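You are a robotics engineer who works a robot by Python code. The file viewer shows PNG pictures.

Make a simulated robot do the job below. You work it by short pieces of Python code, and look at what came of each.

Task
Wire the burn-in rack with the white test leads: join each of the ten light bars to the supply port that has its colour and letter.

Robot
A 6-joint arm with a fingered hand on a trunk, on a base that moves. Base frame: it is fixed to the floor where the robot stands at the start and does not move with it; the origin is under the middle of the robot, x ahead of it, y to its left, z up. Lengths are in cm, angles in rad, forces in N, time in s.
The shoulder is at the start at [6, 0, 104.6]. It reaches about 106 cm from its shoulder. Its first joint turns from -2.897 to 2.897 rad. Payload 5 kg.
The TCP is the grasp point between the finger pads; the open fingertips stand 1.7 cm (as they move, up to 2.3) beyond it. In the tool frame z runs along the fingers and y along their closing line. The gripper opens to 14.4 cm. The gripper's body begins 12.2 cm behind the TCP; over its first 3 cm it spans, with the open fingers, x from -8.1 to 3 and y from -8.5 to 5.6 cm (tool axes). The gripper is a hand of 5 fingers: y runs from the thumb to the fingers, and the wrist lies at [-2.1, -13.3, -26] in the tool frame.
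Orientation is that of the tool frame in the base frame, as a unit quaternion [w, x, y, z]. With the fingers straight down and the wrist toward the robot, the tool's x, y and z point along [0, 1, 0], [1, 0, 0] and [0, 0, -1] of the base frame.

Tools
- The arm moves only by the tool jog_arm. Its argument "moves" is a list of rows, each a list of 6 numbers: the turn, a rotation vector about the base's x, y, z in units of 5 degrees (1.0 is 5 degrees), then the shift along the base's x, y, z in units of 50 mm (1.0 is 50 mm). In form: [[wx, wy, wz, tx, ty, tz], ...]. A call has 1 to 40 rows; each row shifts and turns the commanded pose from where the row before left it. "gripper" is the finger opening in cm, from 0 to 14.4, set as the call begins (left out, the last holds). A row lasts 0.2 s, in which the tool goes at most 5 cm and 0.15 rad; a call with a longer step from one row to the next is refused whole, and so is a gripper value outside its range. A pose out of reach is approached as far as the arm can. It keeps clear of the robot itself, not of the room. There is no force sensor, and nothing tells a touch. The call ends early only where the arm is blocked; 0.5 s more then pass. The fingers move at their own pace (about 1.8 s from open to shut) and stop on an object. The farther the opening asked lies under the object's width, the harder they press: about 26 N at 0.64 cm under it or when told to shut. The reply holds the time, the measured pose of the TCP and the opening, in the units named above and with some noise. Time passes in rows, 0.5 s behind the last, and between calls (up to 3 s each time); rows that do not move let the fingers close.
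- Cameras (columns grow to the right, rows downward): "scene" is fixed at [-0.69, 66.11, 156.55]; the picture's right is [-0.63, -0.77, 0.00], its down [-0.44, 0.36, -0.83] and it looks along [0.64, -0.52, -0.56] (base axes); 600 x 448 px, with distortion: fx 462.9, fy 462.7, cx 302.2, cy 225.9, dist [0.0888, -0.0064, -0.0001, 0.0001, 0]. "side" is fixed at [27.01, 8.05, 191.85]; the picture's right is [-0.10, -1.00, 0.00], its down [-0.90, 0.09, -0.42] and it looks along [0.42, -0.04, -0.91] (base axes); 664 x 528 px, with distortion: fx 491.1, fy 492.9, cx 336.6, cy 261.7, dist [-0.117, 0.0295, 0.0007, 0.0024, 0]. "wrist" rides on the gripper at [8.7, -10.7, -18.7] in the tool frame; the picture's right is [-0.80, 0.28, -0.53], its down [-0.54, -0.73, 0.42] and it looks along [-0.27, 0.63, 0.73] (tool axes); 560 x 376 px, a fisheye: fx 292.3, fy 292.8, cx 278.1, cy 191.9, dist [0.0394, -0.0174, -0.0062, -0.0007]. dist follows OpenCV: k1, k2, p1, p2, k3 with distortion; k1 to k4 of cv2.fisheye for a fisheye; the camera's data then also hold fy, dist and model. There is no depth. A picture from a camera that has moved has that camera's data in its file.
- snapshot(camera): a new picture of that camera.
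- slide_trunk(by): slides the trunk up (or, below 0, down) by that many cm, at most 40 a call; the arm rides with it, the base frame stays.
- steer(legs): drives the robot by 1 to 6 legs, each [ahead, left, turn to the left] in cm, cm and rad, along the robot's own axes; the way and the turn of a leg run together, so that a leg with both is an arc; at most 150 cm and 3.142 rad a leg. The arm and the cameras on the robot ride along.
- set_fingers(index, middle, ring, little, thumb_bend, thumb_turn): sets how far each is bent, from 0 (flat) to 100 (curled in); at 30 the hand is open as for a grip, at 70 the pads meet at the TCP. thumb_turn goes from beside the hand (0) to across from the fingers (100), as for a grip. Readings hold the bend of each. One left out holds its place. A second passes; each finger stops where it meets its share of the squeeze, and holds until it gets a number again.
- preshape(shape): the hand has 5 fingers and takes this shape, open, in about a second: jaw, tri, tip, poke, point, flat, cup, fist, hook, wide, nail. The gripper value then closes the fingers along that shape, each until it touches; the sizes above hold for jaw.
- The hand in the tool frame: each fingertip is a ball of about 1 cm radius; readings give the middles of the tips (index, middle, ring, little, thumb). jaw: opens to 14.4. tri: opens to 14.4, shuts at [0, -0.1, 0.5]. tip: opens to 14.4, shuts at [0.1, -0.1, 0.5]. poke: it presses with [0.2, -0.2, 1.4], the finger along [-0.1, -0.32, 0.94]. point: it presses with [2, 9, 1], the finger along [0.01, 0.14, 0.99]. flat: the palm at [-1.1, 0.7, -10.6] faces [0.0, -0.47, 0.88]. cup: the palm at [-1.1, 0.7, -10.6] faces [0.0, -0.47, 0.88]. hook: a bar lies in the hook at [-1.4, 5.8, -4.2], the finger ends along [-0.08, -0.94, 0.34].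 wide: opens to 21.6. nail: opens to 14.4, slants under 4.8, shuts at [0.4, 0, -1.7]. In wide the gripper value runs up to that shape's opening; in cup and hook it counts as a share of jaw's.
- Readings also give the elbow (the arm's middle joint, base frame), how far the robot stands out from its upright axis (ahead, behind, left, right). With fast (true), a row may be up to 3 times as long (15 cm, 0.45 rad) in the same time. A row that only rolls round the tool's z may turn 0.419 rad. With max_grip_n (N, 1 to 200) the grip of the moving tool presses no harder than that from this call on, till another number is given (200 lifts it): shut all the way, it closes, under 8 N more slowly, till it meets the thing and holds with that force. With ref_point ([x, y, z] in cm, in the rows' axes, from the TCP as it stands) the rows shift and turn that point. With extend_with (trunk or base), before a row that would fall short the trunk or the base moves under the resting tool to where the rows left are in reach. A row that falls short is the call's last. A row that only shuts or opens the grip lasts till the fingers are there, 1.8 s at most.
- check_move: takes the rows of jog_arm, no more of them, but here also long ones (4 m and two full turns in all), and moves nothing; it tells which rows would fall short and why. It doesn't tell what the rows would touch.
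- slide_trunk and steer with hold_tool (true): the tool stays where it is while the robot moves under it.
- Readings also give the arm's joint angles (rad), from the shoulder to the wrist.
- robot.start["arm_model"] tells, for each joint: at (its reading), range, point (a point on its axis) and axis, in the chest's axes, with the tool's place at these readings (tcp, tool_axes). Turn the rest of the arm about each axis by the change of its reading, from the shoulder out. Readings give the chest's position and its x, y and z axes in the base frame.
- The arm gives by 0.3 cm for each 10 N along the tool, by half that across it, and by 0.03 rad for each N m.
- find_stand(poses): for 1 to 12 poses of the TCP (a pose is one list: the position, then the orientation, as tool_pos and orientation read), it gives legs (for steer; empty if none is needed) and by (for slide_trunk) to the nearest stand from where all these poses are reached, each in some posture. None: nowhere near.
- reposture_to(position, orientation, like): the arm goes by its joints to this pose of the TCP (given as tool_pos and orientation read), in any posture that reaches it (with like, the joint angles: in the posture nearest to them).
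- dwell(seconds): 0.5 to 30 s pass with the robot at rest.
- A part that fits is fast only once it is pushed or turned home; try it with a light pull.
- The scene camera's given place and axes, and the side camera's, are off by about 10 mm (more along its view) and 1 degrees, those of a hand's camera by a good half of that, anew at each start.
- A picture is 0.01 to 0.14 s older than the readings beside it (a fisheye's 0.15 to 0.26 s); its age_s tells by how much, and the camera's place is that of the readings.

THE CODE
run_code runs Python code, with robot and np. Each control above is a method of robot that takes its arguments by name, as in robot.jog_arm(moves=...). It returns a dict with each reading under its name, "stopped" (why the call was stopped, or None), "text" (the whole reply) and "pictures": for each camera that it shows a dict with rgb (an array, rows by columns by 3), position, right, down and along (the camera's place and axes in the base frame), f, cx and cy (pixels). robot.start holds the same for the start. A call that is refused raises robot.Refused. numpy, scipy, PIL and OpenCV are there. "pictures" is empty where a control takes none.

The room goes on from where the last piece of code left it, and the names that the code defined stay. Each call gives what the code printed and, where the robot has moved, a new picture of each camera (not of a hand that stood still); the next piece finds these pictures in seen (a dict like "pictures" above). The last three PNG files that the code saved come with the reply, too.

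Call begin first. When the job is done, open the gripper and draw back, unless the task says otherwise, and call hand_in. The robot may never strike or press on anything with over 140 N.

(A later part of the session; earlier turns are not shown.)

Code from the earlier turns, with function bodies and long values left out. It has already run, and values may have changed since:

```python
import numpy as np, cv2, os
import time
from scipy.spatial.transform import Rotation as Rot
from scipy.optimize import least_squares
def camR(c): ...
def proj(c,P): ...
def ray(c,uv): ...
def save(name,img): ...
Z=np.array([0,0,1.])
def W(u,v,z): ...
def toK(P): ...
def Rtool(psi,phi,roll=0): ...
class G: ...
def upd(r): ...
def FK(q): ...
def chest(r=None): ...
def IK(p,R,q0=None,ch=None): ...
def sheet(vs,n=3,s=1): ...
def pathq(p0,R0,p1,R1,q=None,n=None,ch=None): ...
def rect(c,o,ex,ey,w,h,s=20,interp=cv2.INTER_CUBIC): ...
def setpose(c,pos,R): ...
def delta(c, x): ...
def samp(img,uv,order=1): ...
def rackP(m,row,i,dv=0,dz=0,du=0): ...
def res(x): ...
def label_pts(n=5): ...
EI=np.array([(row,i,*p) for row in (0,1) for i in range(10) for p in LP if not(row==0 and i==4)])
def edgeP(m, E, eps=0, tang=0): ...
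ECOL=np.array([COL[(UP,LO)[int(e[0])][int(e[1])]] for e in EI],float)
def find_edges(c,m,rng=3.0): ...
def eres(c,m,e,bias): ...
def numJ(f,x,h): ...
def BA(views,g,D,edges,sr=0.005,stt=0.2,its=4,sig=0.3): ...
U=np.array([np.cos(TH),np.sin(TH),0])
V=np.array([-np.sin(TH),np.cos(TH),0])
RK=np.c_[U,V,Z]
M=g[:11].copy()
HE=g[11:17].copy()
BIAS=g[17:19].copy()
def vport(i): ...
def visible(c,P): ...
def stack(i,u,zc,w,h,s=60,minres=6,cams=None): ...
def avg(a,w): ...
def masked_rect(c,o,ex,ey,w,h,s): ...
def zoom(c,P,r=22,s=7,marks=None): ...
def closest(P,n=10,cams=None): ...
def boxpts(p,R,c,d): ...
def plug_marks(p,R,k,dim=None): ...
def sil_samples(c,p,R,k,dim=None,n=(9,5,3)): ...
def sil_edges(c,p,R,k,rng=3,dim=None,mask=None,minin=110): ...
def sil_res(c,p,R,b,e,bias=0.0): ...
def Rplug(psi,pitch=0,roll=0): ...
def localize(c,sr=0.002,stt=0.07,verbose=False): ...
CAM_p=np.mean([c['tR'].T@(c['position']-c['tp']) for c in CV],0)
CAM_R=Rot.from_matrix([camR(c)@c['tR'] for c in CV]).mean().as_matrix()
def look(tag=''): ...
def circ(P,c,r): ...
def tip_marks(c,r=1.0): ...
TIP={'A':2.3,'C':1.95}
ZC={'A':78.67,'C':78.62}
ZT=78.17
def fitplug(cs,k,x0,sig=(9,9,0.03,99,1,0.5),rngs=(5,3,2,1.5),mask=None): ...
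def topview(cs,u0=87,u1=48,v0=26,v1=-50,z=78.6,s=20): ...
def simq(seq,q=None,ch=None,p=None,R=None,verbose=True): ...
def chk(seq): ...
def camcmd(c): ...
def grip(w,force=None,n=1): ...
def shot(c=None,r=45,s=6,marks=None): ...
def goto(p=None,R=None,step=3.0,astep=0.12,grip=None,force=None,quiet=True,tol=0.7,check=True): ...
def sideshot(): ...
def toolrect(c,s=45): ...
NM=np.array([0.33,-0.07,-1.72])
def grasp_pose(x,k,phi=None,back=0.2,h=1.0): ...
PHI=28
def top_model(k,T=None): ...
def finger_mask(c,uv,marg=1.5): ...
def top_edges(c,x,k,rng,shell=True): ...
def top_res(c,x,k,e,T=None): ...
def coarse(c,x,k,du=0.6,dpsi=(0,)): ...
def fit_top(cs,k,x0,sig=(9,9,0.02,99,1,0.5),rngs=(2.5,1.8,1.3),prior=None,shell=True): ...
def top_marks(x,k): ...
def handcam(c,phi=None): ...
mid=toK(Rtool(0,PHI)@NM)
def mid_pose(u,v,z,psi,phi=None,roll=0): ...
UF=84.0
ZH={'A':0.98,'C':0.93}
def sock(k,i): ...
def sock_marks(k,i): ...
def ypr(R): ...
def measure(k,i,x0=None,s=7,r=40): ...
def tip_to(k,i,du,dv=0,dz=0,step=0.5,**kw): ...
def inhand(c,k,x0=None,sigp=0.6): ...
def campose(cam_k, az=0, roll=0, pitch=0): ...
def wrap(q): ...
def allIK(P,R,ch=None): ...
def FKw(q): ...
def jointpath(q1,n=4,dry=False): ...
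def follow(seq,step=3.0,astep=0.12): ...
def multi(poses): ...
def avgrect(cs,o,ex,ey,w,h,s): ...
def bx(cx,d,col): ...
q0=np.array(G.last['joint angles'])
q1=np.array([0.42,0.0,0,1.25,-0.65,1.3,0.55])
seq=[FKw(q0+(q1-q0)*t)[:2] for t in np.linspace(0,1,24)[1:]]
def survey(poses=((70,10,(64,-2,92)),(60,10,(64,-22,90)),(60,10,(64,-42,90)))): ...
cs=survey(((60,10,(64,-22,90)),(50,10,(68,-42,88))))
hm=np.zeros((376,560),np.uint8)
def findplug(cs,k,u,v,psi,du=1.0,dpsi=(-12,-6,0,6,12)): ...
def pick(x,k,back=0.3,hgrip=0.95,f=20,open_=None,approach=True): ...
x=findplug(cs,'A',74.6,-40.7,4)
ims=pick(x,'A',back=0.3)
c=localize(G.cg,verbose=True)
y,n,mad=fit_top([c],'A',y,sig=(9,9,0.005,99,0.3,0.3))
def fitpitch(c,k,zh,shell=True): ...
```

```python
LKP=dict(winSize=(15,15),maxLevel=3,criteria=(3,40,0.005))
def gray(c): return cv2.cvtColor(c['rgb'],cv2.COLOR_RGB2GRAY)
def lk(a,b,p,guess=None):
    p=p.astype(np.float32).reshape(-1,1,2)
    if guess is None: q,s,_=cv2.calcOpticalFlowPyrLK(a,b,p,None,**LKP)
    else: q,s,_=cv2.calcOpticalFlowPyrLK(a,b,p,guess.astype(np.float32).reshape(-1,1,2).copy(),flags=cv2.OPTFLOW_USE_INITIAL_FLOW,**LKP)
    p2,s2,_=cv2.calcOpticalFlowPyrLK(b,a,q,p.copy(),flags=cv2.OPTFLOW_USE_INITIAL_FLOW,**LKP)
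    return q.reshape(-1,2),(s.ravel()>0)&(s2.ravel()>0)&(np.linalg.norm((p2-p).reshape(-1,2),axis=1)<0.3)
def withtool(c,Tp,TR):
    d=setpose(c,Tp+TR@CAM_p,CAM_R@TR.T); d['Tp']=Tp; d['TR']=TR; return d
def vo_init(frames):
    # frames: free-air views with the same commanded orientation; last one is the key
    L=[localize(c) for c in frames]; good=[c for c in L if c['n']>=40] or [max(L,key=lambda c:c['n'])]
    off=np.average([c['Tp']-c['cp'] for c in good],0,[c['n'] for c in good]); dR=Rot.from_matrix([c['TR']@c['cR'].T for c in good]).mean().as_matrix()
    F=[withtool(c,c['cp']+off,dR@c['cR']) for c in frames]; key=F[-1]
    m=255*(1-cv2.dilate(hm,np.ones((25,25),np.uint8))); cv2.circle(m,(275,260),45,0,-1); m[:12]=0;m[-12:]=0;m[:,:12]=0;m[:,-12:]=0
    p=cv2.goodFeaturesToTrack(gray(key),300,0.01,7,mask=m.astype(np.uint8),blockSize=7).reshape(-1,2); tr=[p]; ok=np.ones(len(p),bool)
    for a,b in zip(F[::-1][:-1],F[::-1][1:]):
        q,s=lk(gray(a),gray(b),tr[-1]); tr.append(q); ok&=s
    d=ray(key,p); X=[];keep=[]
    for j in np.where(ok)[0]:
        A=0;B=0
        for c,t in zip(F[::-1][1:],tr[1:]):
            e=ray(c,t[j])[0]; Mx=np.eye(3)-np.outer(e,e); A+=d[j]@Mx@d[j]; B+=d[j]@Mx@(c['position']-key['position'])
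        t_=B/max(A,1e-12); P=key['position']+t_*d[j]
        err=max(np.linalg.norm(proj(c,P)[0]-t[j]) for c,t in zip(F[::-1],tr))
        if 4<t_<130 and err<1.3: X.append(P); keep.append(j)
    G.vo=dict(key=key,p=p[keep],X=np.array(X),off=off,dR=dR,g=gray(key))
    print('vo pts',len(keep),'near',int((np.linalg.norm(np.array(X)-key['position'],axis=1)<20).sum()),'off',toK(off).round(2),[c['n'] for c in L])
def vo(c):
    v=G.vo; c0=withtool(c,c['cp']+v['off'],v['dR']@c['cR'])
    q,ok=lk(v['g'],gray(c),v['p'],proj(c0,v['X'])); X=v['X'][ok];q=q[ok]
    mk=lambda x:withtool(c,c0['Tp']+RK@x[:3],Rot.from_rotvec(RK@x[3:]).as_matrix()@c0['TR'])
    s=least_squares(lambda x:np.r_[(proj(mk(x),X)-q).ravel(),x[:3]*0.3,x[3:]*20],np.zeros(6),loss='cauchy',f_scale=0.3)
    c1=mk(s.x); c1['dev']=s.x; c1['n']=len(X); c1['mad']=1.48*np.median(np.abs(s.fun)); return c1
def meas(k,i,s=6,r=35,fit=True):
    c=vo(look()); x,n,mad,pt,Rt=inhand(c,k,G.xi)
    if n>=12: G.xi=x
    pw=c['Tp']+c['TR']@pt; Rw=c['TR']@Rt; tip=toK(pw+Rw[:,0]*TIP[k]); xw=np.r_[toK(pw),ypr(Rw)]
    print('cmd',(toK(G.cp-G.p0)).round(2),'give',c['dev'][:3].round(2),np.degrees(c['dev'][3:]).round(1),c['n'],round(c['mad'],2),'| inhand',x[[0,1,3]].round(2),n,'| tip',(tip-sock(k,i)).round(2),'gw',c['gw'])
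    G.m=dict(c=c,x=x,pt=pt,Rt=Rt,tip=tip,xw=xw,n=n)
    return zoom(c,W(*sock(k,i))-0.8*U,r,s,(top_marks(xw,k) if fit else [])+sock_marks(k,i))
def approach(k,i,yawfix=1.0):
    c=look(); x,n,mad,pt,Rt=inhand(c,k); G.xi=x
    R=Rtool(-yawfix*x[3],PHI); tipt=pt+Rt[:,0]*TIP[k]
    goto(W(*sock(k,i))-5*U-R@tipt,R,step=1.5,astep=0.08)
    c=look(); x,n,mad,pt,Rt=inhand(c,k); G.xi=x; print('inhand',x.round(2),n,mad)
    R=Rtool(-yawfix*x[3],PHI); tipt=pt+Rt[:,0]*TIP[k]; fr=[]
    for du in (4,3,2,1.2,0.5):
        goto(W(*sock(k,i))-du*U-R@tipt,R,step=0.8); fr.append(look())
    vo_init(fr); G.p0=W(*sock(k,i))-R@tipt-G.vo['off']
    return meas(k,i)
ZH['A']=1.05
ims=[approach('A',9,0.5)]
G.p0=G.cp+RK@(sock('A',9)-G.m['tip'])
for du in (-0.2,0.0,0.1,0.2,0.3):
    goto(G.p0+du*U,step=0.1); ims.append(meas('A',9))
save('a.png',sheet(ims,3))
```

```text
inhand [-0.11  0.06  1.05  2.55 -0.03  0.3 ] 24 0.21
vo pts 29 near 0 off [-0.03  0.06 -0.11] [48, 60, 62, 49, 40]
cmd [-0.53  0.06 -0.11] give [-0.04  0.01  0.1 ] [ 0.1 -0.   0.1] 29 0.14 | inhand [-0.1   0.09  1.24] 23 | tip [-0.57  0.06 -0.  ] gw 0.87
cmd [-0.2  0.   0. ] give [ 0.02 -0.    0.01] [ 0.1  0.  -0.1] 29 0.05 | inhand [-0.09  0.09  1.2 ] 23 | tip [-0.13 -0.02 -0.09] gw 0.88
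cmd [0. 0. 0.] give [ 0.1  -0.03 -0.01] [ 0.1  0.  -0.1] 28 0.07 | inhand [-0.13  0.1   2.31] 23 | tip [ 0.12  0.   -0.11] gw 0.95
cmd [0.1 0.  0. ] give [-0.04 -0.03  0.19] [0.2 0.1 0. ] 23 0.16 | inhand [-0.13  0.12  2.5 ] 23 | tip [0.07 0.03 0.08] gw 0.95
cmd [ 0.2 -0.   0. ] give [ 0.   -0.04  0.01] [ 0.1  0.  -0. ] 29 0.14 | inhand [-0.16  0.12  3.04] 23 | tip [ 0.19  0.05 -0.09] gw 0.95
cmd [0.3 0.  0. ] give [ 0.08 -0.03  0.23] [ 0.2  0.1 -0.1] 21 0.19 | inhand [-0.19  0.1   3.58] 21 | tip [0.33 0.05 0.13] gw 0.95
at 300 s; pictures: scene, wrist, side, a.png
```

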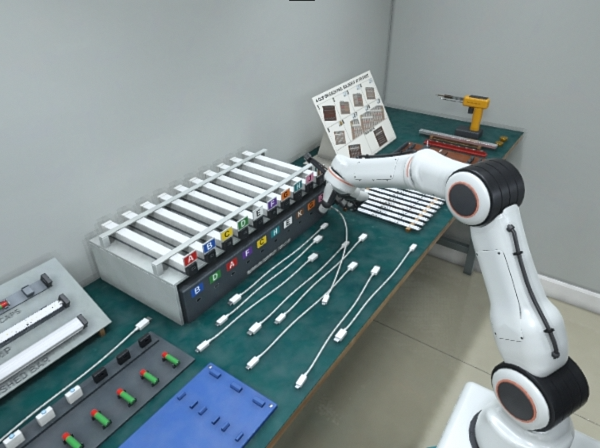

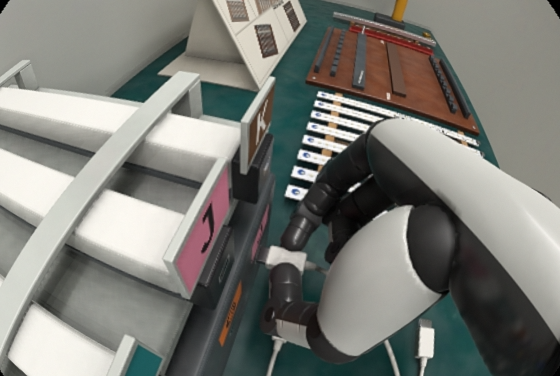

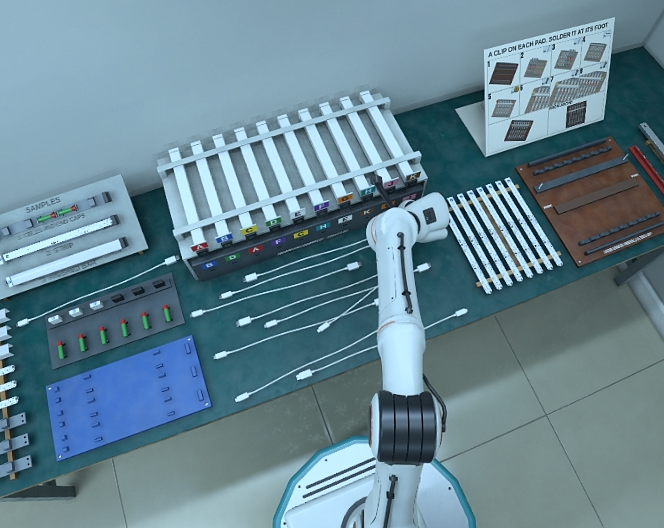

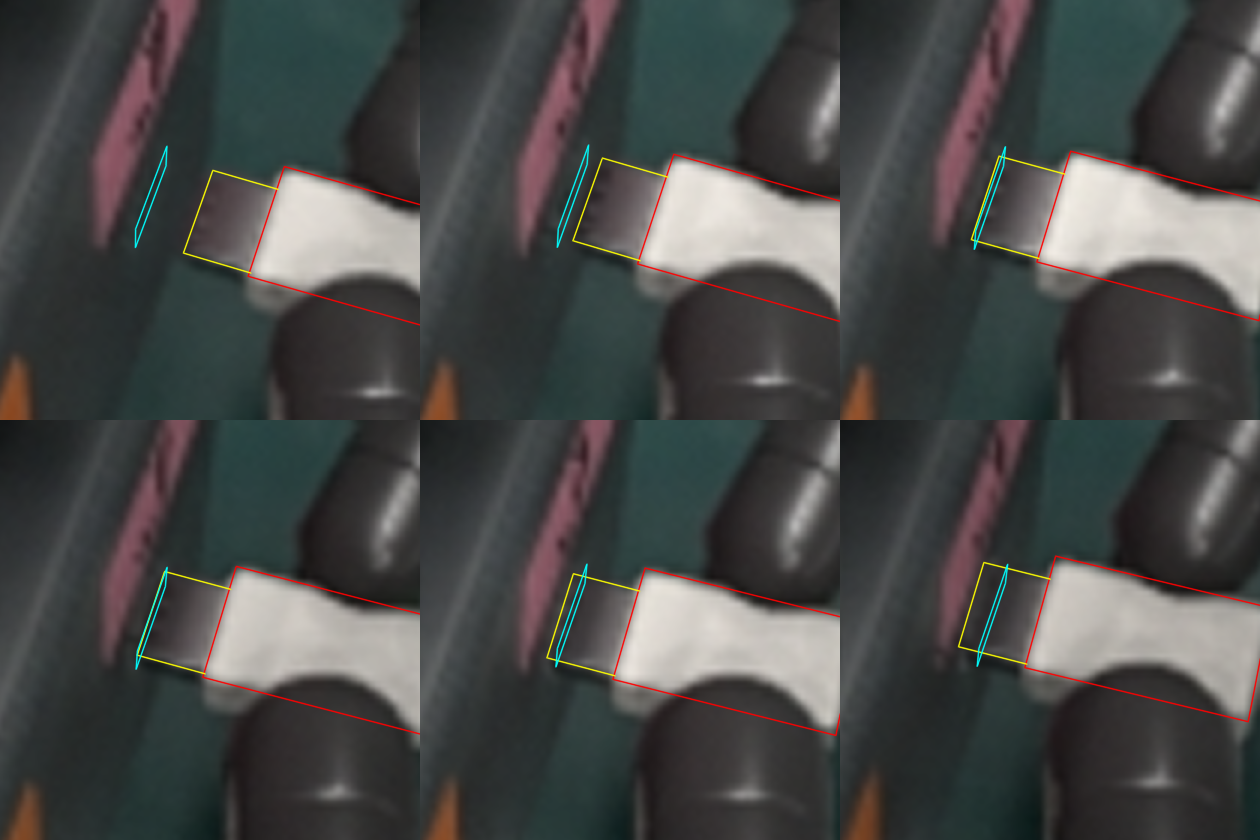

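```python
def loc2(c,sr=0.003,stt=0.12):
    # labels, with the mean of commanded and read pose as prior
    c0=delta(c,HE); TRr=camR(c0).T@CAM_R; Tpr=c0['position']-TRr@CAM_p
    c0=withtool(c,(c['cp']+c['tp']+Tpr)/3,c['cR']); n=0;mad=0; x=np.zeros(6); pw=np.r_[[1/stt]*3,[1/sr]*3]
    mk=lambda x:withtool(c,c0['Tp']+RK@x[:3],Rot.from_rotvec(RK@x[3:]).as_matrix()@c0['TR'])
    for rng in (4,2,1.5):
        e=find_edges2(mk(x),rng); n=len(e[0])
        if n<5: break
        for it in range(3):
            r0,J=numJ(lambda y:eres(mk(y),M,e,BIAS),x,np.full(6,1e-5)); w=1/(1+(r0/max(0.5,rng/4))**2)/0.4**2
            x=x-np.linalg.solve(J.T@(J*w[:,None])+np.diag(pw**2),J.T@(w*r0)+pw**2*x)
        mad=1.48*np.median(np.abs(r0))
    c1=mk(x); c1['n']=n;c1['mad']=mad; return c1
import inspect
def find_edges2(c,rng=3.0):
    m=M; P=edgeP(m,EI); uv=proj(c,P); t=proj(c,edgeP(m,EI,tang=0.05))-uv; o=proj(c,edgeP(m,EI,eps=0.05))-uv
    t/=np.linalg.norm(t,axis=1,keepdims=True); n=np.c_[t[:,1],-t[:,0]]; sc=(n*o).sum(1)/0.05; n*=np.sign(sc)[:,None]; sc=np.abs(sc)
    ok=(uv[:,0]>6)&(uv[:,0]<553)&(uv[:,1]>6)&(uv[:,1]<369)&(sc>np.where(EI[:,0]==1,1.3,3.0))&(((P-c['position'])@c['along'])>0)
    idx=np.where(ok)[0]; ss=np.arange(-rng-2,rng+2.01,0.25)
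    if len(idx)==0: return idx,np.zeros((0,2)),np.zeros((0,2))
    pr=sum(samp(c['rgb'],uv[idx,None,:]+ss[None,:,None]*n[idx,None,:]+k*t[idx,None,:]) for k in (-1,0,1))/3
    out=[]
    for a,j in enumerate(idx):
        p=pr[a]; col=ECOL[j]; row=EI[j,0]
        outc=np.array([200,200,195.]) if row==0 else np.array([58,66,70.])
        d=col-outc
        if row==0: d=d-0.6*d.mean()
        d=d/np.linalg.norm(d); f=p@d; g=f[:-4]-f[4:]; gs=ss[2:-2]; k=np.argmax(np.where(np.abs(gs)<=rng,g,-1e9))
        if g[k]<8 or abs(gs[k])>=rng: continue
        ci=p[max(k+2-5,0)]; co=p[min(k+2+5,len(p)-1)]
        if ci@col/np.linalg.norm(ci)/np.linalg.norm(col)<0.96 or not 0.45<np.linalg.norm(ci)/np.linalg.norm(col)<1.4: continue
        if row==1 and np.linalg.norm(co-outc)>60: continue
        if row==0 and (co.min()<85 or co.max()-co.min()>45): continue
        lo,hi=max(k-4,0),min(k+5,len(g)); ww=np.maximum(g[lo:hi]-0.4*g[k],0); s0=(ww*gs[lo:hi]).sum()/ww.sum()
        out.append((j,*(uv[j]+s0*n[j]),*n[j]))
    out=np.array(out).reshape(-1,5)
    return out[:,0].astype(int),out[:,1:3],out[:,3:5]
def meas(k,i,s=6,r=35,fit=True,c=None):
    c=loc2(c or look()); x,n,mad,pt,Rt=inhand(c,k,G.xi)
    if n>=12: G.xi=x
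    pw=c['Tp']+c['TR']@pt; Rw=c['TR']@Rt; tip=toK(pw+Rw[:,0]*TIP[k]); xw=np.r_[toK(pw),ypr(Rw)]; give=toK(c['Tp']-c['cp'])
    print('cmd',(toK(c['cp']-G.p0)).round(2),'give',give.round(2),'rd',toK(c['tp']-c['cp']).round(2),c['n'],round(c['mad'],2),'| inhand',x[[0,1,3]].round(2),n,'| tip',(tip-sock(k,i)).round(2),'gw',c['gw'])
    G.m=dict(c=c,x=x,pt=pt,Rt=Rt,tip=tip,xw=xw,n=n,give=give,depth=tip[0]-UF)
    return zoom(c,W(*sock(k,i))-0.8*U,r,s,(top_marks(xw,k) if fit else [])+sock_marks(k,i))
for c in G.views[-11:]: meas('A',9,c=c)
ims=[]
for du in (0.4,0.5):
    goto(G.p0+du*U,step=0.1); ims.append(meas('A',9))
    if G.m['give'][0]<-0.2: break
save('a.png',sheet(ims,2))
```

```text
cmd [-4.07  0.06 -0.  ] give [-0.05  0.03 -0.11] rd [-0.11  0.03 -0.19] 86 0.14 | inhand [-0.1   0.09  1.23] 23 | tip [-4.04  0.01 -0.11] gw 0.87
cmd [-3.07  0.06 -0.  ] give [-0.09  0.07 -0.11] rd [-0.03  0.3  -0.17] 86 0.17 | inhand [-0.1   0.09  1.17] 23 | tip [-3.08  0.05 -0.11] gw 0.87
cmd [-2.07  0.06 -0.  ] give [-0.01  0.05 -0.1 ] rd [ 0.1   0.05 -0.21] 82 0.17 | inhand [-0.1   0.09  1.19] 24 | tip [-2.    0.03 -0.09] gw 0.87
cmd [-1.27  0.06 -0.  ] give [ 0.05  0.1  -0.16] rd [ 0.04 -0.03 -0.08] 75 0.16 | inhand [-0.1   0.09  1.18] 24 | tip [-1.14  0.08 -0.15] gw 0.87
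cmd [-0.57  0.06 -0.  ] give [-0.12  0.04  0.02] rd [ 0.04 -0.01 -0.07] 69 0.21 | inhand [-0.1   0.09  1.03] 23 | tip [-0.61  0.02  0.02] gw 0.87
cmd [-0.57  0.06 -0.  ] give [-0.12  0.04  0.02] rd [ 0.04 -0.01 -0.07] 67 0.17 | inhand [-0.1   0.09  1.24] 23 | tip [-0.61  0.03  0.02] gw 0.87
cmd [-0.2  0.   0. ] give [-0.1   0.08  0.05] rd [-0.04  0.05  0.05] 70 0.21 | inhand [-0.09  0.09  1.2 ] 23 | tip [-0.22  0.01  0.06] gw 0.88
cmd [0. 0. 0.] give [-0.06  0.06  0.02] rd [ 0.04 -0.04 -0.01] 68 0.23 | inhand [-0.13  0.1   2.31] 23 | tip [-0.01  0.04  0.03] gw 0.95
cmd [0.1 0.  0. ] give [-0.15  0.06  0.09] rd [-0.03  0.   -0.03] 61 0.2 | inhand [-0.13  0.12  2.5 ] 23 | tip [-0.01  0.06  0.1 ] gw 0.95
cmd [ 0.2 -0.   0. ] give [-0.14  0.07  0.04] rd [-0.08 -0.02  0.06] 63 0.21 | inhand [-0.16  0.12  3.04] 23 | tip [0.08 0.1  0.05] gw 0.95
cmd [0.3 0.  0. ] give [-0.12  0.09  0.11] rd [-0.12  0.04  0.13] 59 0.19 | inhand [-0.19  0.1   3.58] 21 | tip [0.16 0.12 0.11] gw 0.95
cmd [0.4 0.  0. ] give [-0.22  0.08  0.09] rd [-0.1  -0.03 -0.03] 60 0.17 | inhand [-0.16  0.06  4.7 ] 20 | tip [0.19 0.12 0.09] gw 0.95
at 300 s; pictures: scene, wrist, side, a.png
```

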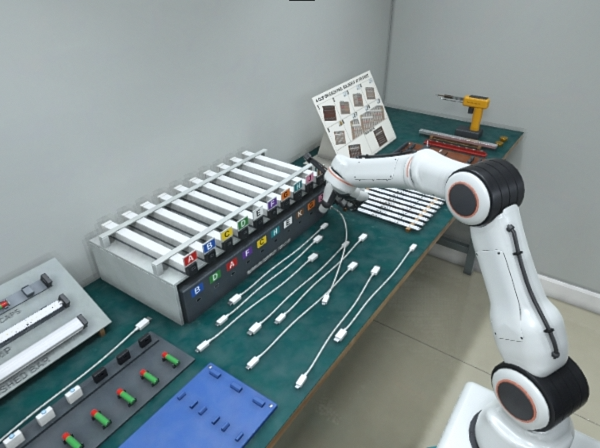

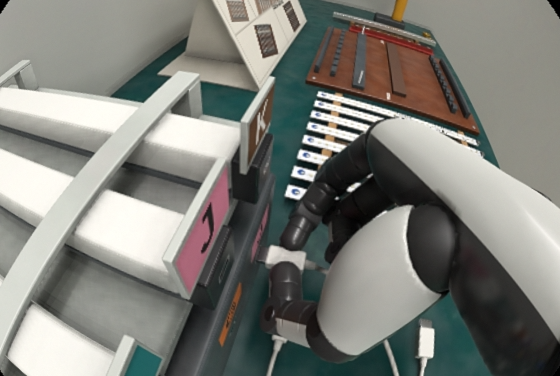

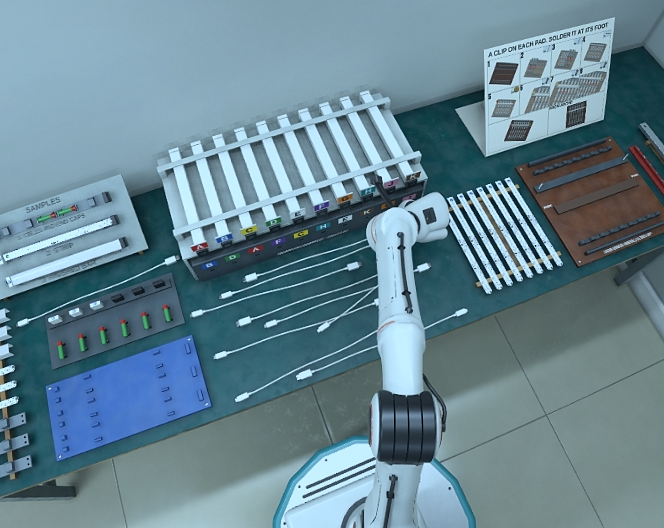

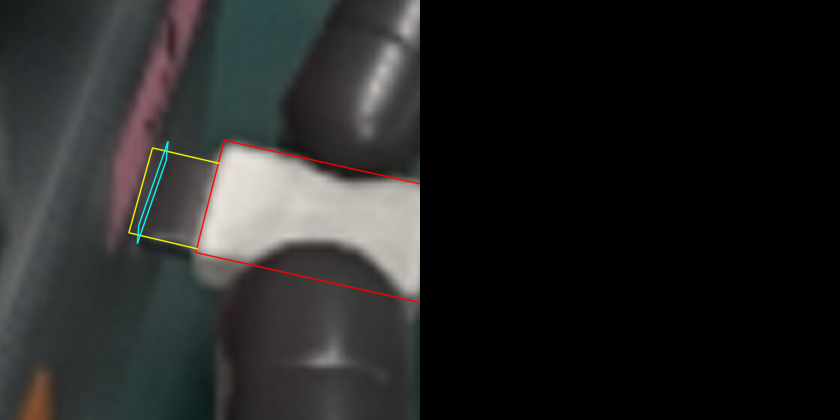

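```python
from scipy.sparse import lil_matrix
def vo_init(frames,verbose=True):
    L=[loc2(c) for c in frames]; key=L[-1]
    m=255*(1-cv2.dilate(hm,np.ones((21,21),np.uint8))); cv2.circle(m,(275,260),45,0,-1); m[:10]=0;m[-10:]=0;m[:,:10]=0;m[:,-10:]=0
    p=cv2.goodFeaturesToTrack(gray(key),350,0.003,8,mask=m.astype(np.uint8),blockSize=7).reshape(-1,2); tr=[p]; ok=[np.ones(len(p),bool)]
    for a,b in zip(L[::-1][:-1],L[::-1][1:]):
        q,s=lk(gray(a),gray(b),tr[-1]); tr.append(q); ok.append(ok[-1]&s&(q[:,0]>6)&(q[:,1]>6)&(q[:,1]<370))
    tr=np.array(tr[::-1]); ok=np.array(ok[::-1]); keep=ok.sum(0)>=min(5,len(L)); tr=tr[:,keep]; ok=ok[:,keep]; p=p[keep]; nf=len(L)
    E=[find_edges2(c,1.5) if f['cp']@U<G.p0@U-1.1 else None for c,f in zip(L,frames)]
    mk=lambda j,x:withtool(frames[j],frames[j]['cp']+RK@x[:3],Rot.from_rotvec(RK@x[3:]).as_matrix()@frames[j]['cR'])
    X=np.array([np.r_[toK(c['Tp']-c['cp']),toK(Rot.from_matrix(c['TR']@c['cR'].T).as_rotvec())] for c in L]); X[:]=X[:3].mean(0)
    rho=np.full(len(p),1/25.); w=np.ones(len(p))
    def resid(X,rho):
        C=[mk(j,X[j]) for j in range(nf)]; P=C[-1]['position']+ray(C[-1],p)/rho[:,None]
        return np.stack([(proj(C[j],P)-tr[j])*ok[j][:,None] for j in range(nf-1)],1).reshape(len(p),-1),C,P
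    def other(X):
        mu=X.mean(0); C=[mk(j,X[j]) for j in range(nf)]
        r=[np.clip(eres(C[j],M,E[j],BIAS),-0.8,0.8)/0.5 for j in range(nf) if E[j] is not None and len(E[j][0])]
        return np.concatenate(r+[((X-mu)/np.r_[[0.05]*3,[0.0015]*3]).ravel(),mu/np.r_[[0.08]*3,[0.002]*3]])
    for it in range(9):
        r,C,P=resid(X,rho); Jr=(resid(X,rho+1e-5)[0]-r)/1e-5
        if it<3: rho=np.clip(rho-(Jr*r).sum(1)/(Jr**2).sum(1),1/300,1/3); continue
        e=np.sqrt((r**2).sum(1)/ok.sum(0)); w=1/(1+(e/0.3)**2)**2/0.35**2
        h=np.tile([1e-4]*3+[1e-6]*3,nf); _,Jx=numJ(lambda y:resid(y.reshape(-1,6),rho)[0].ravel(),X.ravel(),h); Jx=Jx.reshape(len(p),-1,nf*6)
        ro,Jo=numJ(lambda y:other(y.reshape(-1,6)),X.ravel(),h)
        a=(Jr**2).sum(1); B=np.einsum('pr,prk->pk',Jr,Jx); br=(Jr*r).sum(1)
        H=np.einsum('p,prk,prl->kl',w,Jx,Jx)-np.einsum('p,pk,pl->kl',w/a,B,B)+Jo.T@Jo; b=np.einsum('p,prk,pr->k',w,Jx,r)-(w/a*br)@B+Jo.T@ro
        dx=-np.linalg.solve(H,b); X=X+dx.reshape(-1,6); rho=np.clip(rho-(br+B@dx)/a,1/300,1/3)
    r,C,P=resid(X,rho); e=np.sqrt((r**2).sum(1)/ok.sum(0)); good=e<0.6
    G.vo=dict(key=C[-1],p=p[good],X=P[good],off=RK@X.mean(0)[:3],dR=Rot.from_rotvec(RK@X.mean(0)[3:]).as_matrix(),g=gray(key),key_dev=X[-1])
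    if verbose: print('vo pts',good.sum(),'near',(rho[good]>1/18).sum(),'e',np.median(e).round(2)); print(np.c_[X[:,:3],np.degrees(X[:,3:])].round(2))
def vo(c):
    v=G.vo; mk=lambda x:withtool(c,c['cp']+v['off']+RK@x[:3],Rot.from_rotvec(RK@x[3:]).as_matrix()@v['dR']@c['cR']); x=np.zeros(6); x[:3]=toK(c['tp']-c['cp'])*0.7
    for it in range(2):
        q,ok=lk(v['g'],gray(c),v['p'],proj(mk(x),v['X'])); X=v['X'][ok];q=q[ok]
        s=least_squares(lambda x:np.r_[(proj(mk(x),X)-q).ravel(),x[:3]*0.3,x[3:]*30],x,loss='cauchy',f_scale=0.4); x=s.x
    c1=mk(x); c1['dev']=x; c1['n']=len(X); c1['mad']=1.48*np.median(np.abs(s.fun)); return c1
def meas(k,i,s=6,r=35,fit=True,c=None):
    c=vo(c or look()); x,n,mad,pt,Rt=inhand(c,k,G.xi)
    if n>=12: G.xi=x
    pw=c['Tp']+c['TR']@pt; Rw=c['TR']@Rt; tip=toK(pw+Rw[:,0]*TIP[k]); xw=np.r_[toK(pw),ypr(Rw)]; give=c['dev'][:3]
    print('cmd',(toK(c['cp']-G.p0)).round(2),'give',give.round(2),np.degrees(c['dev'][3:]).round(1),c['n'],round(c['mad'],2),'| inhand',x[[0,1,3]].round(2),n,'| tip',(tip-sock(k,i)).round(2))
    G.m=dict(c=c,x=x,pt=pt,Rt=Rt,tip=tip,xw=xw,n=n,give=give,depth=tip[0]-UF)
    return zoom(c,W(*sock(k,i))-0.8*U,r,s,(top_marks(xw,k) if fit else [])+sock_marks(k,i))
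old=G.views[-8:]
goto(G.p0-2.5*U,step=0.3); fr=[look()]
for du in np.arange(2.2,0.39,-0.3):
    goto(G.p0-du*U,step=0.3); fr.append(look())
t=time.time(); vo_init(fr); print(time.time()-t)
ims=[meas('A',9,c=c,fit=False) for c in old]; ims.append(meas('A',9))
save('a.png',np.clip(sheet(ims[3:],3)*1.8,0,255).astype(np.uint8))
```

```text
vo pts 91 near 26 e 0.32
[[ 0.16  0.01  0.06 -0.43 -0.15  0.04]
 [-0.    0.03 -0.   -0.39 -0.13  0.05]
 [-0.06  0.1   0.04 -0.4  -0.12  0.05]
 [-0.21  0.08  0.02 -0.42 -0.17  0.05]
 [-0.13  0.11 -0.05 -0.39 -0.12  0.08]
 [-0.09  0.07 -0.   -0.41 -0.07  0.08]
 [-0.07  0.12  0.02 -0.43 -0.13  0.09]
 [-0.07  0.07  0.02 -0.4  -0.14  0.07]]
2.06404972076416
cmd [-0.57  0.06 -0.  ] give [-0.04 -0.06  0.03] [-0. -0.  0.] 90 0.15 | inhand [-0.1   0.09  1.18] 23 | tip [-0.59 -0.    0.05]
cmd [-0.57  0.06 -0.  ] give [-0.04 -0.06  0.03] [-0. -0.  0.] 90 0.05 | inhand [-0.1   0.1   1.11] 22 | tip [-0.6   0.    0.05]
cmd [-0.2  0.   0. ] give [-0.01 -0.06  0.  ] [ 0. -0. -0.] 91 0.17 | inhand [-0.09  0.09  1.2 ] 23 | tip [-0.18 -0.06  0.03]
cmd [0. 0. 0.] give [ 0.03 -0.09 -0.03] [-0. -0.  0.] 88 0.17 | inhand [-0.13  0.1   2.31] 23 | tip [ 0.02 -0.03 -0.  ]
cmd [0.1 0.  0. ] give [-0.05 -0.08  0.03] [-0.  -0.1  0. ] 87 0.12 | inhand [-0.13  0.12  2.5 ] 23 | tip [ 0.03 -0.    0.05]
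cmd [ 0.2 -0.   0. ] give [-0.04 -0.08 -0.03] [-0. -0.  0.] 88 0.13 | inhand [-0.16  0.12  3.04] 23 | tip [ 0.12  0.03 -0.01]
cmd [0.3 0.  0. ] give [-0.02 -0.06  0.04] [ 0.  -0.1 -0. ] 85 0.16 | inhand [-0.19  0.1   3.58] 21 | tip [0.2  0.04 0.06]
cmd [0.4 0.  0. ] give [-0.12 -0.09  0.02] [ 0.  -0.1 -0. ] 88 0.16 | inhand [-0.16  0.06  4.7 ] 20 | tip [0.23 0.02 0.04]
cmd [-0.4 -0.   0. ] give [-0.01 -0.    0.  ] [ 0. -0.  0.] 91 0.03 | inhand [-0.14  0.13  2.09] 23 | tip [-0.43  0.07  0.02]
at 307 s; pictures: scene, wrist, side, a.png
```

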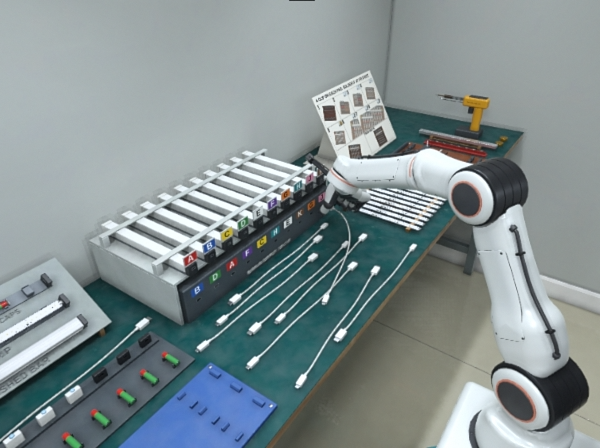

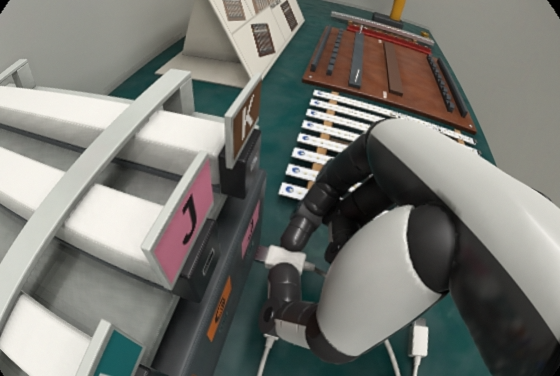

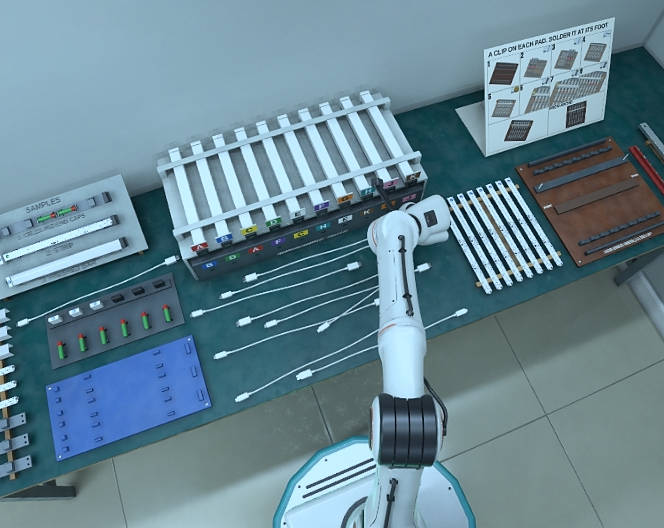

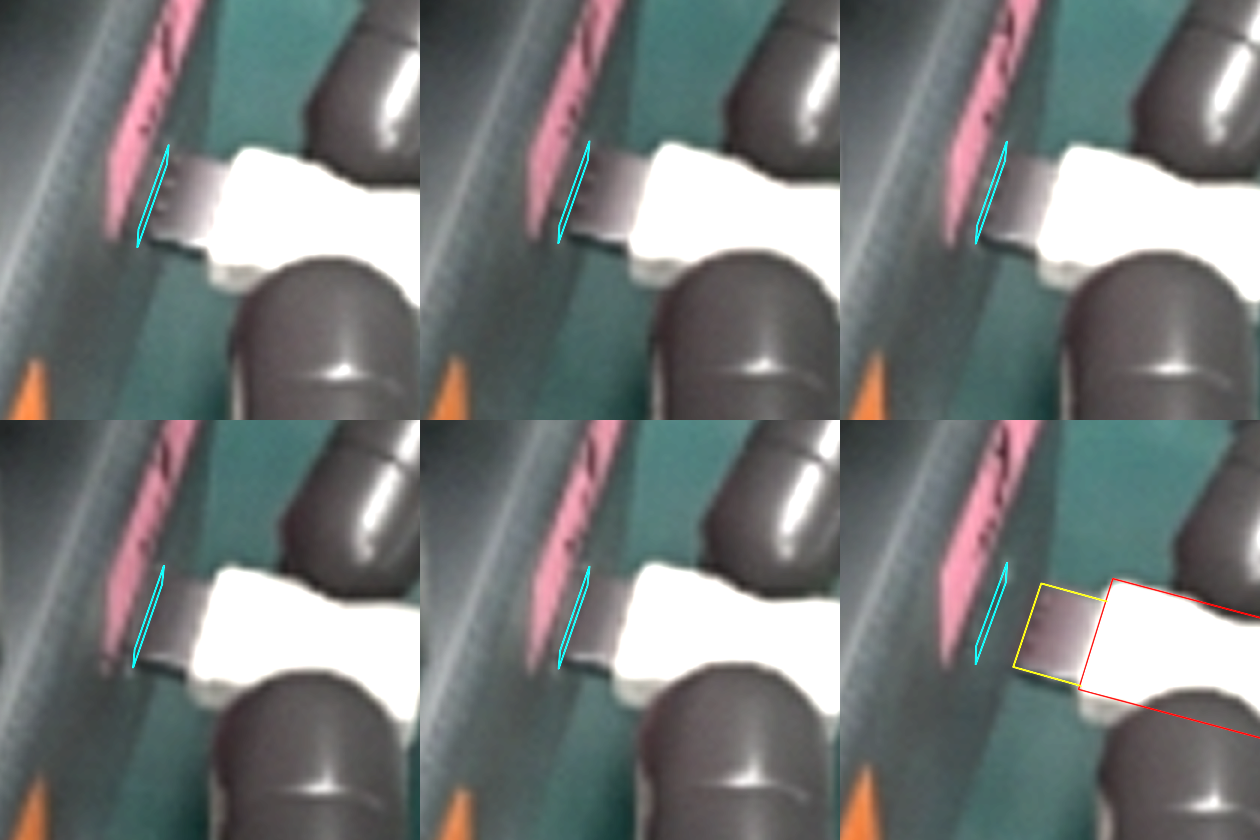

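```python
G.p0=G.cp+RK@(sock('A',9)+np.array([0,0.02,0])-G.m['tip'])
ims=[]
for du in (-0.1,0.1,0.25,0.4,0.55,0.7,0.85,1.0,1.15):
    goto(G.p0+du*U,step=0.1); ims.append(meas('A',9,fit=False))
    if G.m['give'][0]<-0.27: break
save('a.png',np.clip(sheet(ims,3)*1.3,0,255).astype(np.uint8))
```

```text
cmd [-0.1 -0.   0. ] give [-0.03  0.01 -0.05] [ 0. -0.  0.] 91 0.08 | inhand [-0.13  0.13  2.09] 23 | tip [-0.12  0.04 -0.05]
cmd [0.1 0.  0. ] give [ 0.04 -0.02 -0.02] [ 0.  -0.1  0. ] 89 0.11 | inhand [-0.15  0.13  2.14] 23 | tip [ 0.14  0.   -0.02]
cmd [ 0.25 -0.    0.  ] give [-0.01 -0.01 -0.03] [ 0. -0. -0.] 86 0.25 | inhand [-0.19  0.1   2.13] 24 | tip [ 0.2  -0.01 -0.03]
cmd [0.4 0.  0. ] give [-0.14  0.01 -0.02] [ 0.  -0.1 -0.1] 88 0.18 | inhand [-0.17  0.04  3.59] 21 | tip [ 0.23  0.   -0.02]
cmd [0.55 0.   0.  ] give [-0.25 -0.01 -0.02] [ 0.  -0.1 -0.1] 87 0.11 | inhand [-0.19  0.04  3.92] 22 | tip [ 0.25 -0.   -0.02]
cmd [ 0.7 -0.   0. ] give [-0.31 -0.07 -0.03] [ 0.1 -0.1 -0.1] 85 0.18 | inhand [-0.22  0.03  5.21] 21 | tip [ 0.31 -0.02 -0.02]
at 312 s; pictures: scene, wrist, side, a.png
```

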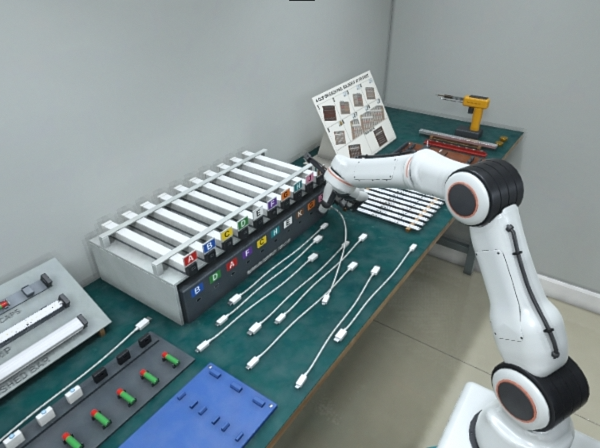

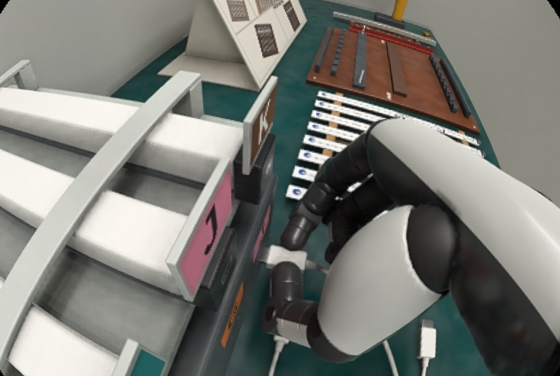

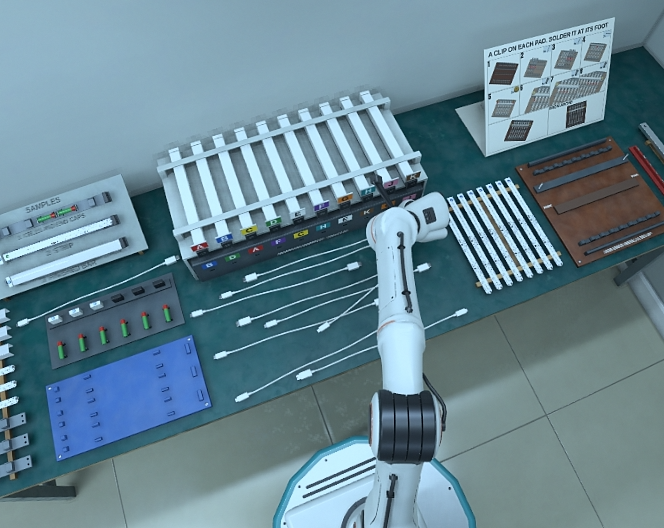

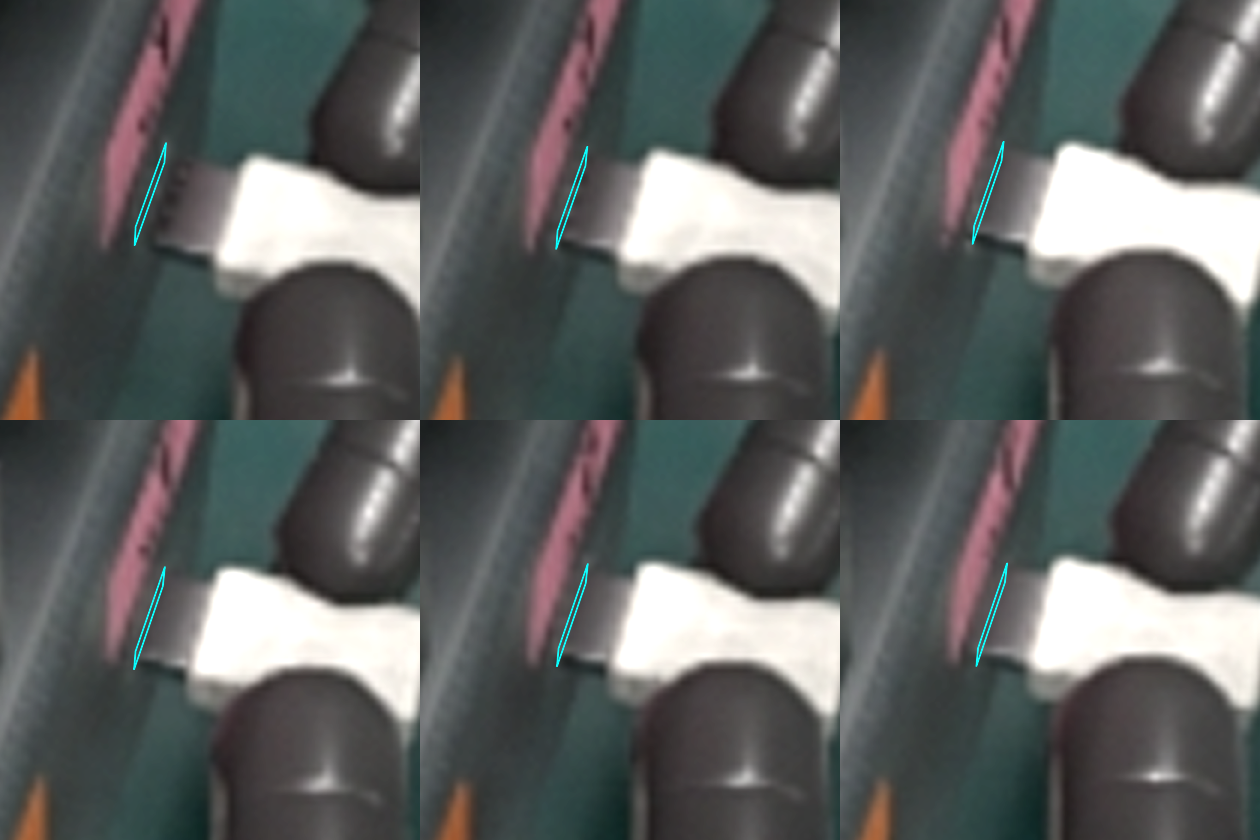

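```python
G.R0=G.cR.copy(); G.piv=W(*sock('A',9))
def at(du,dv=0,dz=0,yaw=0,pitch=0,roll=0,step=0.1,astep=0.02):
    Rr=RK@Rot.from_euler('ZYX',[yaw,-pitch,roll],degrees=True).as_matrix()@RK.T
    goto(G.piv+Rr@(G.p0+du*U-G.piv)+dv*V+dz*Z,Rr@G.R0,step=step,astep=astep,check=False)
def vo(c):
    v=G.vo; mk=lambda x:withtool(c,c['cp']+v['off']+RK@x[:3],Rot.from_rotvec(RK@x[3:]).as_matrix()@v['dR']@c['cR']); x=np.zeros(6); x[:3]=toK(c['tp']-c['cp'])*0.7
    for it in range(2):
        q,ok=lk(v['g'],gray(c),v['p'],proj(mk(x),v['X'])); X=v['X'][ok];q=q[ok]
        if len(X)<8: s=None; break
        s=least_squares(lambda x:np.r_[(proj(mk(x),X)-q).ravel(),x[:3]*0.6,x[3:]*60],x,loss='cauchy',f_scale=0.4); x=s.x
    c1=mk(x); c1['dev']=x; c1['n']=len(X); c1['mad']=9 if s is None else 1.48*np.median(np.abs(s.fun)); return c1
ims=[]
for kw in (dict(),dict(pitch=3),dict(pitch=6),dict(),dict(yaw=-3),dict(),dict(roll=4),dict(roll=-4),dict()):
    at(0.55,**kw); print(kw); ims.append(meas('A',9,fit=False))
save('a.png',np.clip(sheet(ims,3)*1.3,0,255).astype(np.uint8))
```

```text
{}
cmd [0.55 0.   0.  ] give [-0.12 -0.06 -0.01] [ 0.1 -0.1 -0.1] 83 0.12 | inhand [-0.23  0.02  5.8 ] 20 | tip [ 0.33  0.01 -0.  ]
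{'pitch': 3}
cmd [ 0.61  0.   -0.08] give [-0.12 -0.03 -0.  ] [ 0.3 -0.  -0.1] 89 0.17 | inhand [-0.21  0.03  5.09] 21 | tip [0.35 0.   0.02]
{'pitch': 6}
cmd [ 0.67 -0.   -0.16] give [-0.14  0.06 -0.01] [ 0.2  0.4 -0.2] 77 0.35 | inhand [-0.16  0.04  2.06] 21 | tip [ 0.41 -0.02  0.03]
{}
cmd [0.55 0.   0.  ] give [-0.05  0.   -0.02] [ 0.1 -0.5  0. ] 85 0.18 | inhand [-0.17  0.05  2.22] 20 | tip [ 0.46 -0.04 -0.01]
{'yaw': -3}
cmd [0.54 0.08 0.  ] give [-0.06  0.01  0.01] [0.2 0.1 0.9] 73 0.18 | inhand [-0.15  0.05  2.55] 19 | tip [ 0.47 -0.02  0.01]
{}
cmd [0.55 0.   0.  ] give [-0.07  0.06  0.01] [ 0.2  0.1 -1.1] 81 0.14 | inhand [-0.15  0.05  1.86] 20 | tip [ 0.47 -0.05  0.  ]
{'roll': 4}
cmd [ 0.55  0.07 -0.01] give [-0.08 -0.02  0.04] [-0.4 -0.1 -0.1] 68 0.23 | inhand [-0.15  0.08  1.98] 20 | tip [ 0.46 -0.04  0.03]
{'roll': -4}
cmd [ 0.55 -0.07  0.02] give [-0.05  0.03 -0.09] [ 0.8 -0.1 -0. ] 68 0.23 | inhand [-0.18  0.05  2.09] 19 | tip [ 0.47 -0.04 -0.08]
{}
cmd [0.55 0.   0.  ] give [-0.07 -0.03  0.03] [-0.5  0.1 -0.3] 78 0.17 | inhand [-0.15  0.06  3.08] 20 | tip [ 0.47 -0.04  0.02]
at 322 s; pictures: scene, wrist, side, a.png
```

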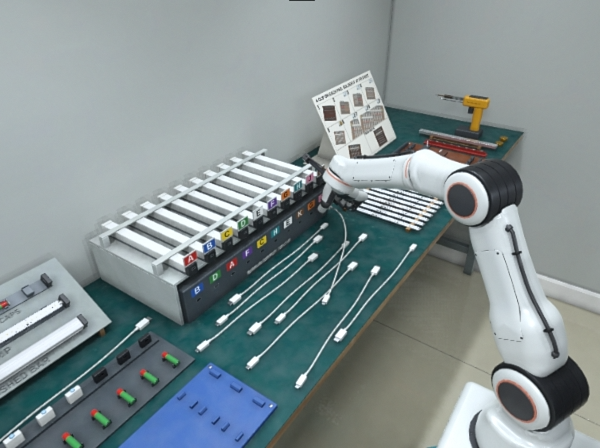

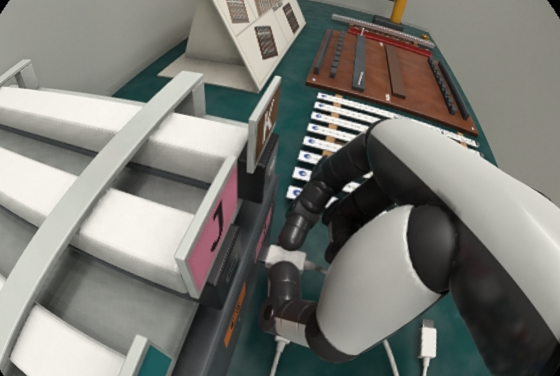

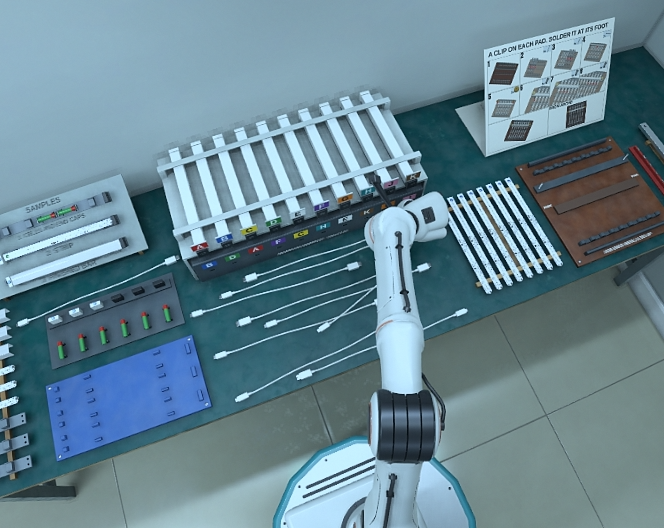

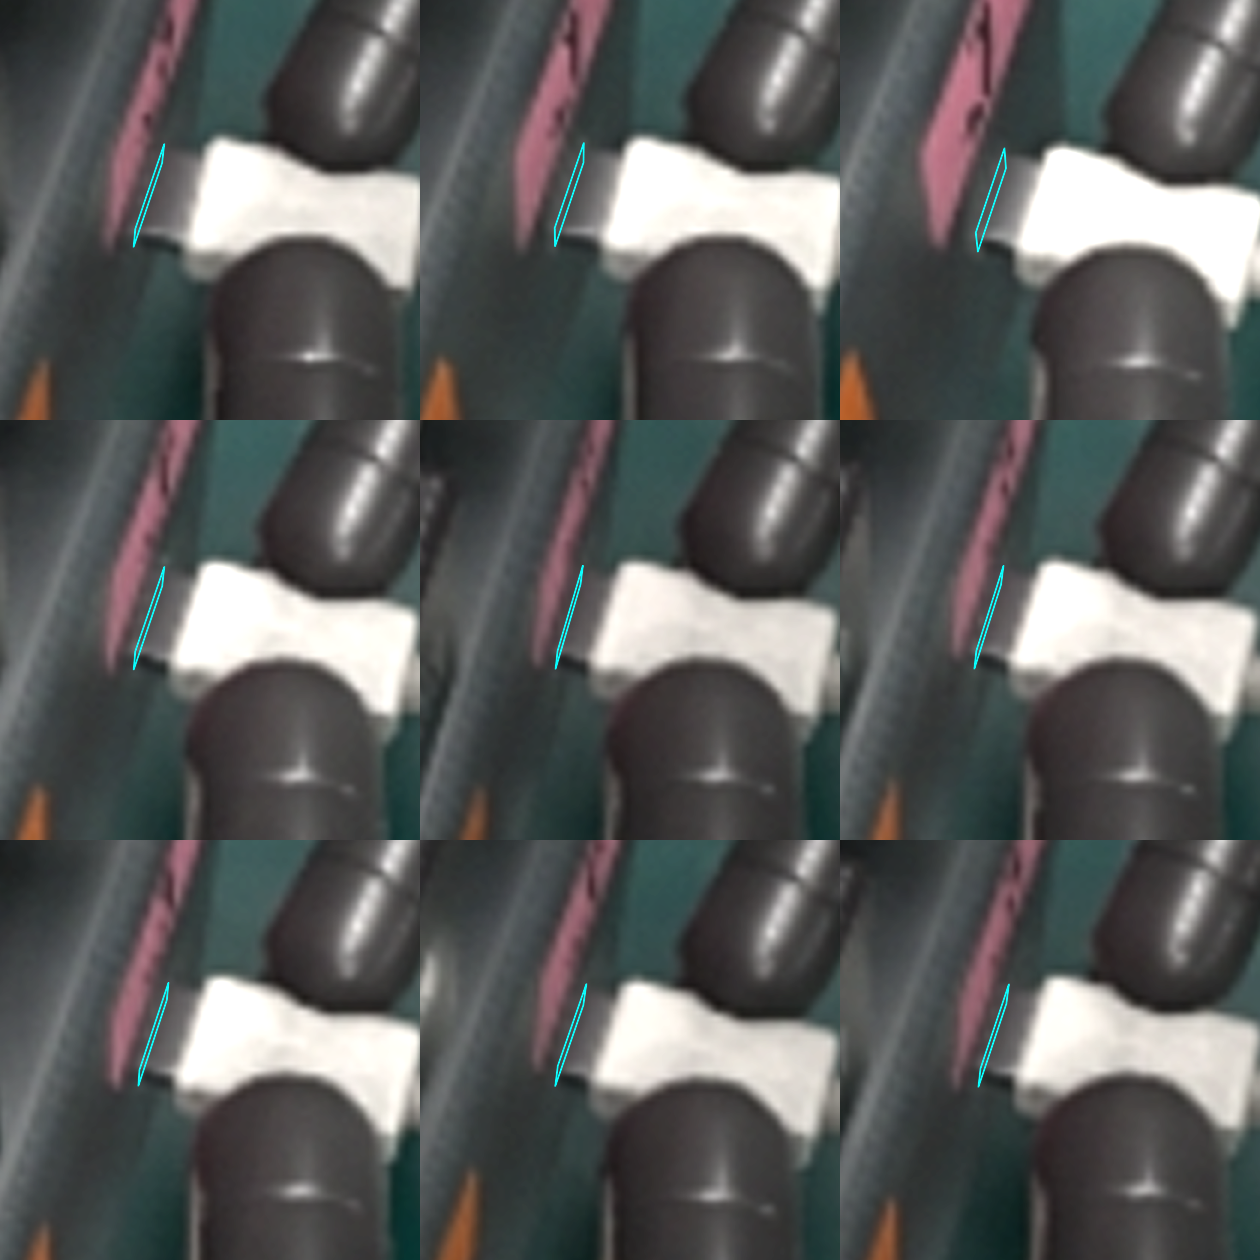

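```python
ims=[]
for du in (0.7,0.85,1.0,1.15,1.3):
    at(du,pitch=3); ims.append(meas('A',9,fit=False))
    if G.m['give'][0]<-0.27: break
save('a.png',np.clip(sheet(ims,3)*1.3,0,255).astype(np.uint8))
```

```text
cmd [ 0.76 -0.   -0.07] give [-0.19 -0.01 -0.01] [ 0.5  0.4 -0.2] 86 0.21 | inhand [-0.17  0.05  3.59] 20 | tip [ 0.49 -0.02  0.01]
cmd [ 0.91  0.   -0.06] give [-0.25  0.02  0.04] [ 0.4 -0.1 -0.3] 87 0.21 | inhand [-0.23  0.08  2.29] 21 | tip [ 0.51 -0.02  0.08]
cmd [ 1.06 -0.   -0.06] give [-0.29 -0.03  0.05] [ 0.4 -0.1 -0.3] 83 0.32 | inhand [-0.27  0.1   4.01] 21 | tip [0.58 0.03 0.1 ]
at 324 s; pictures: scene, wrist, side, a.png
```

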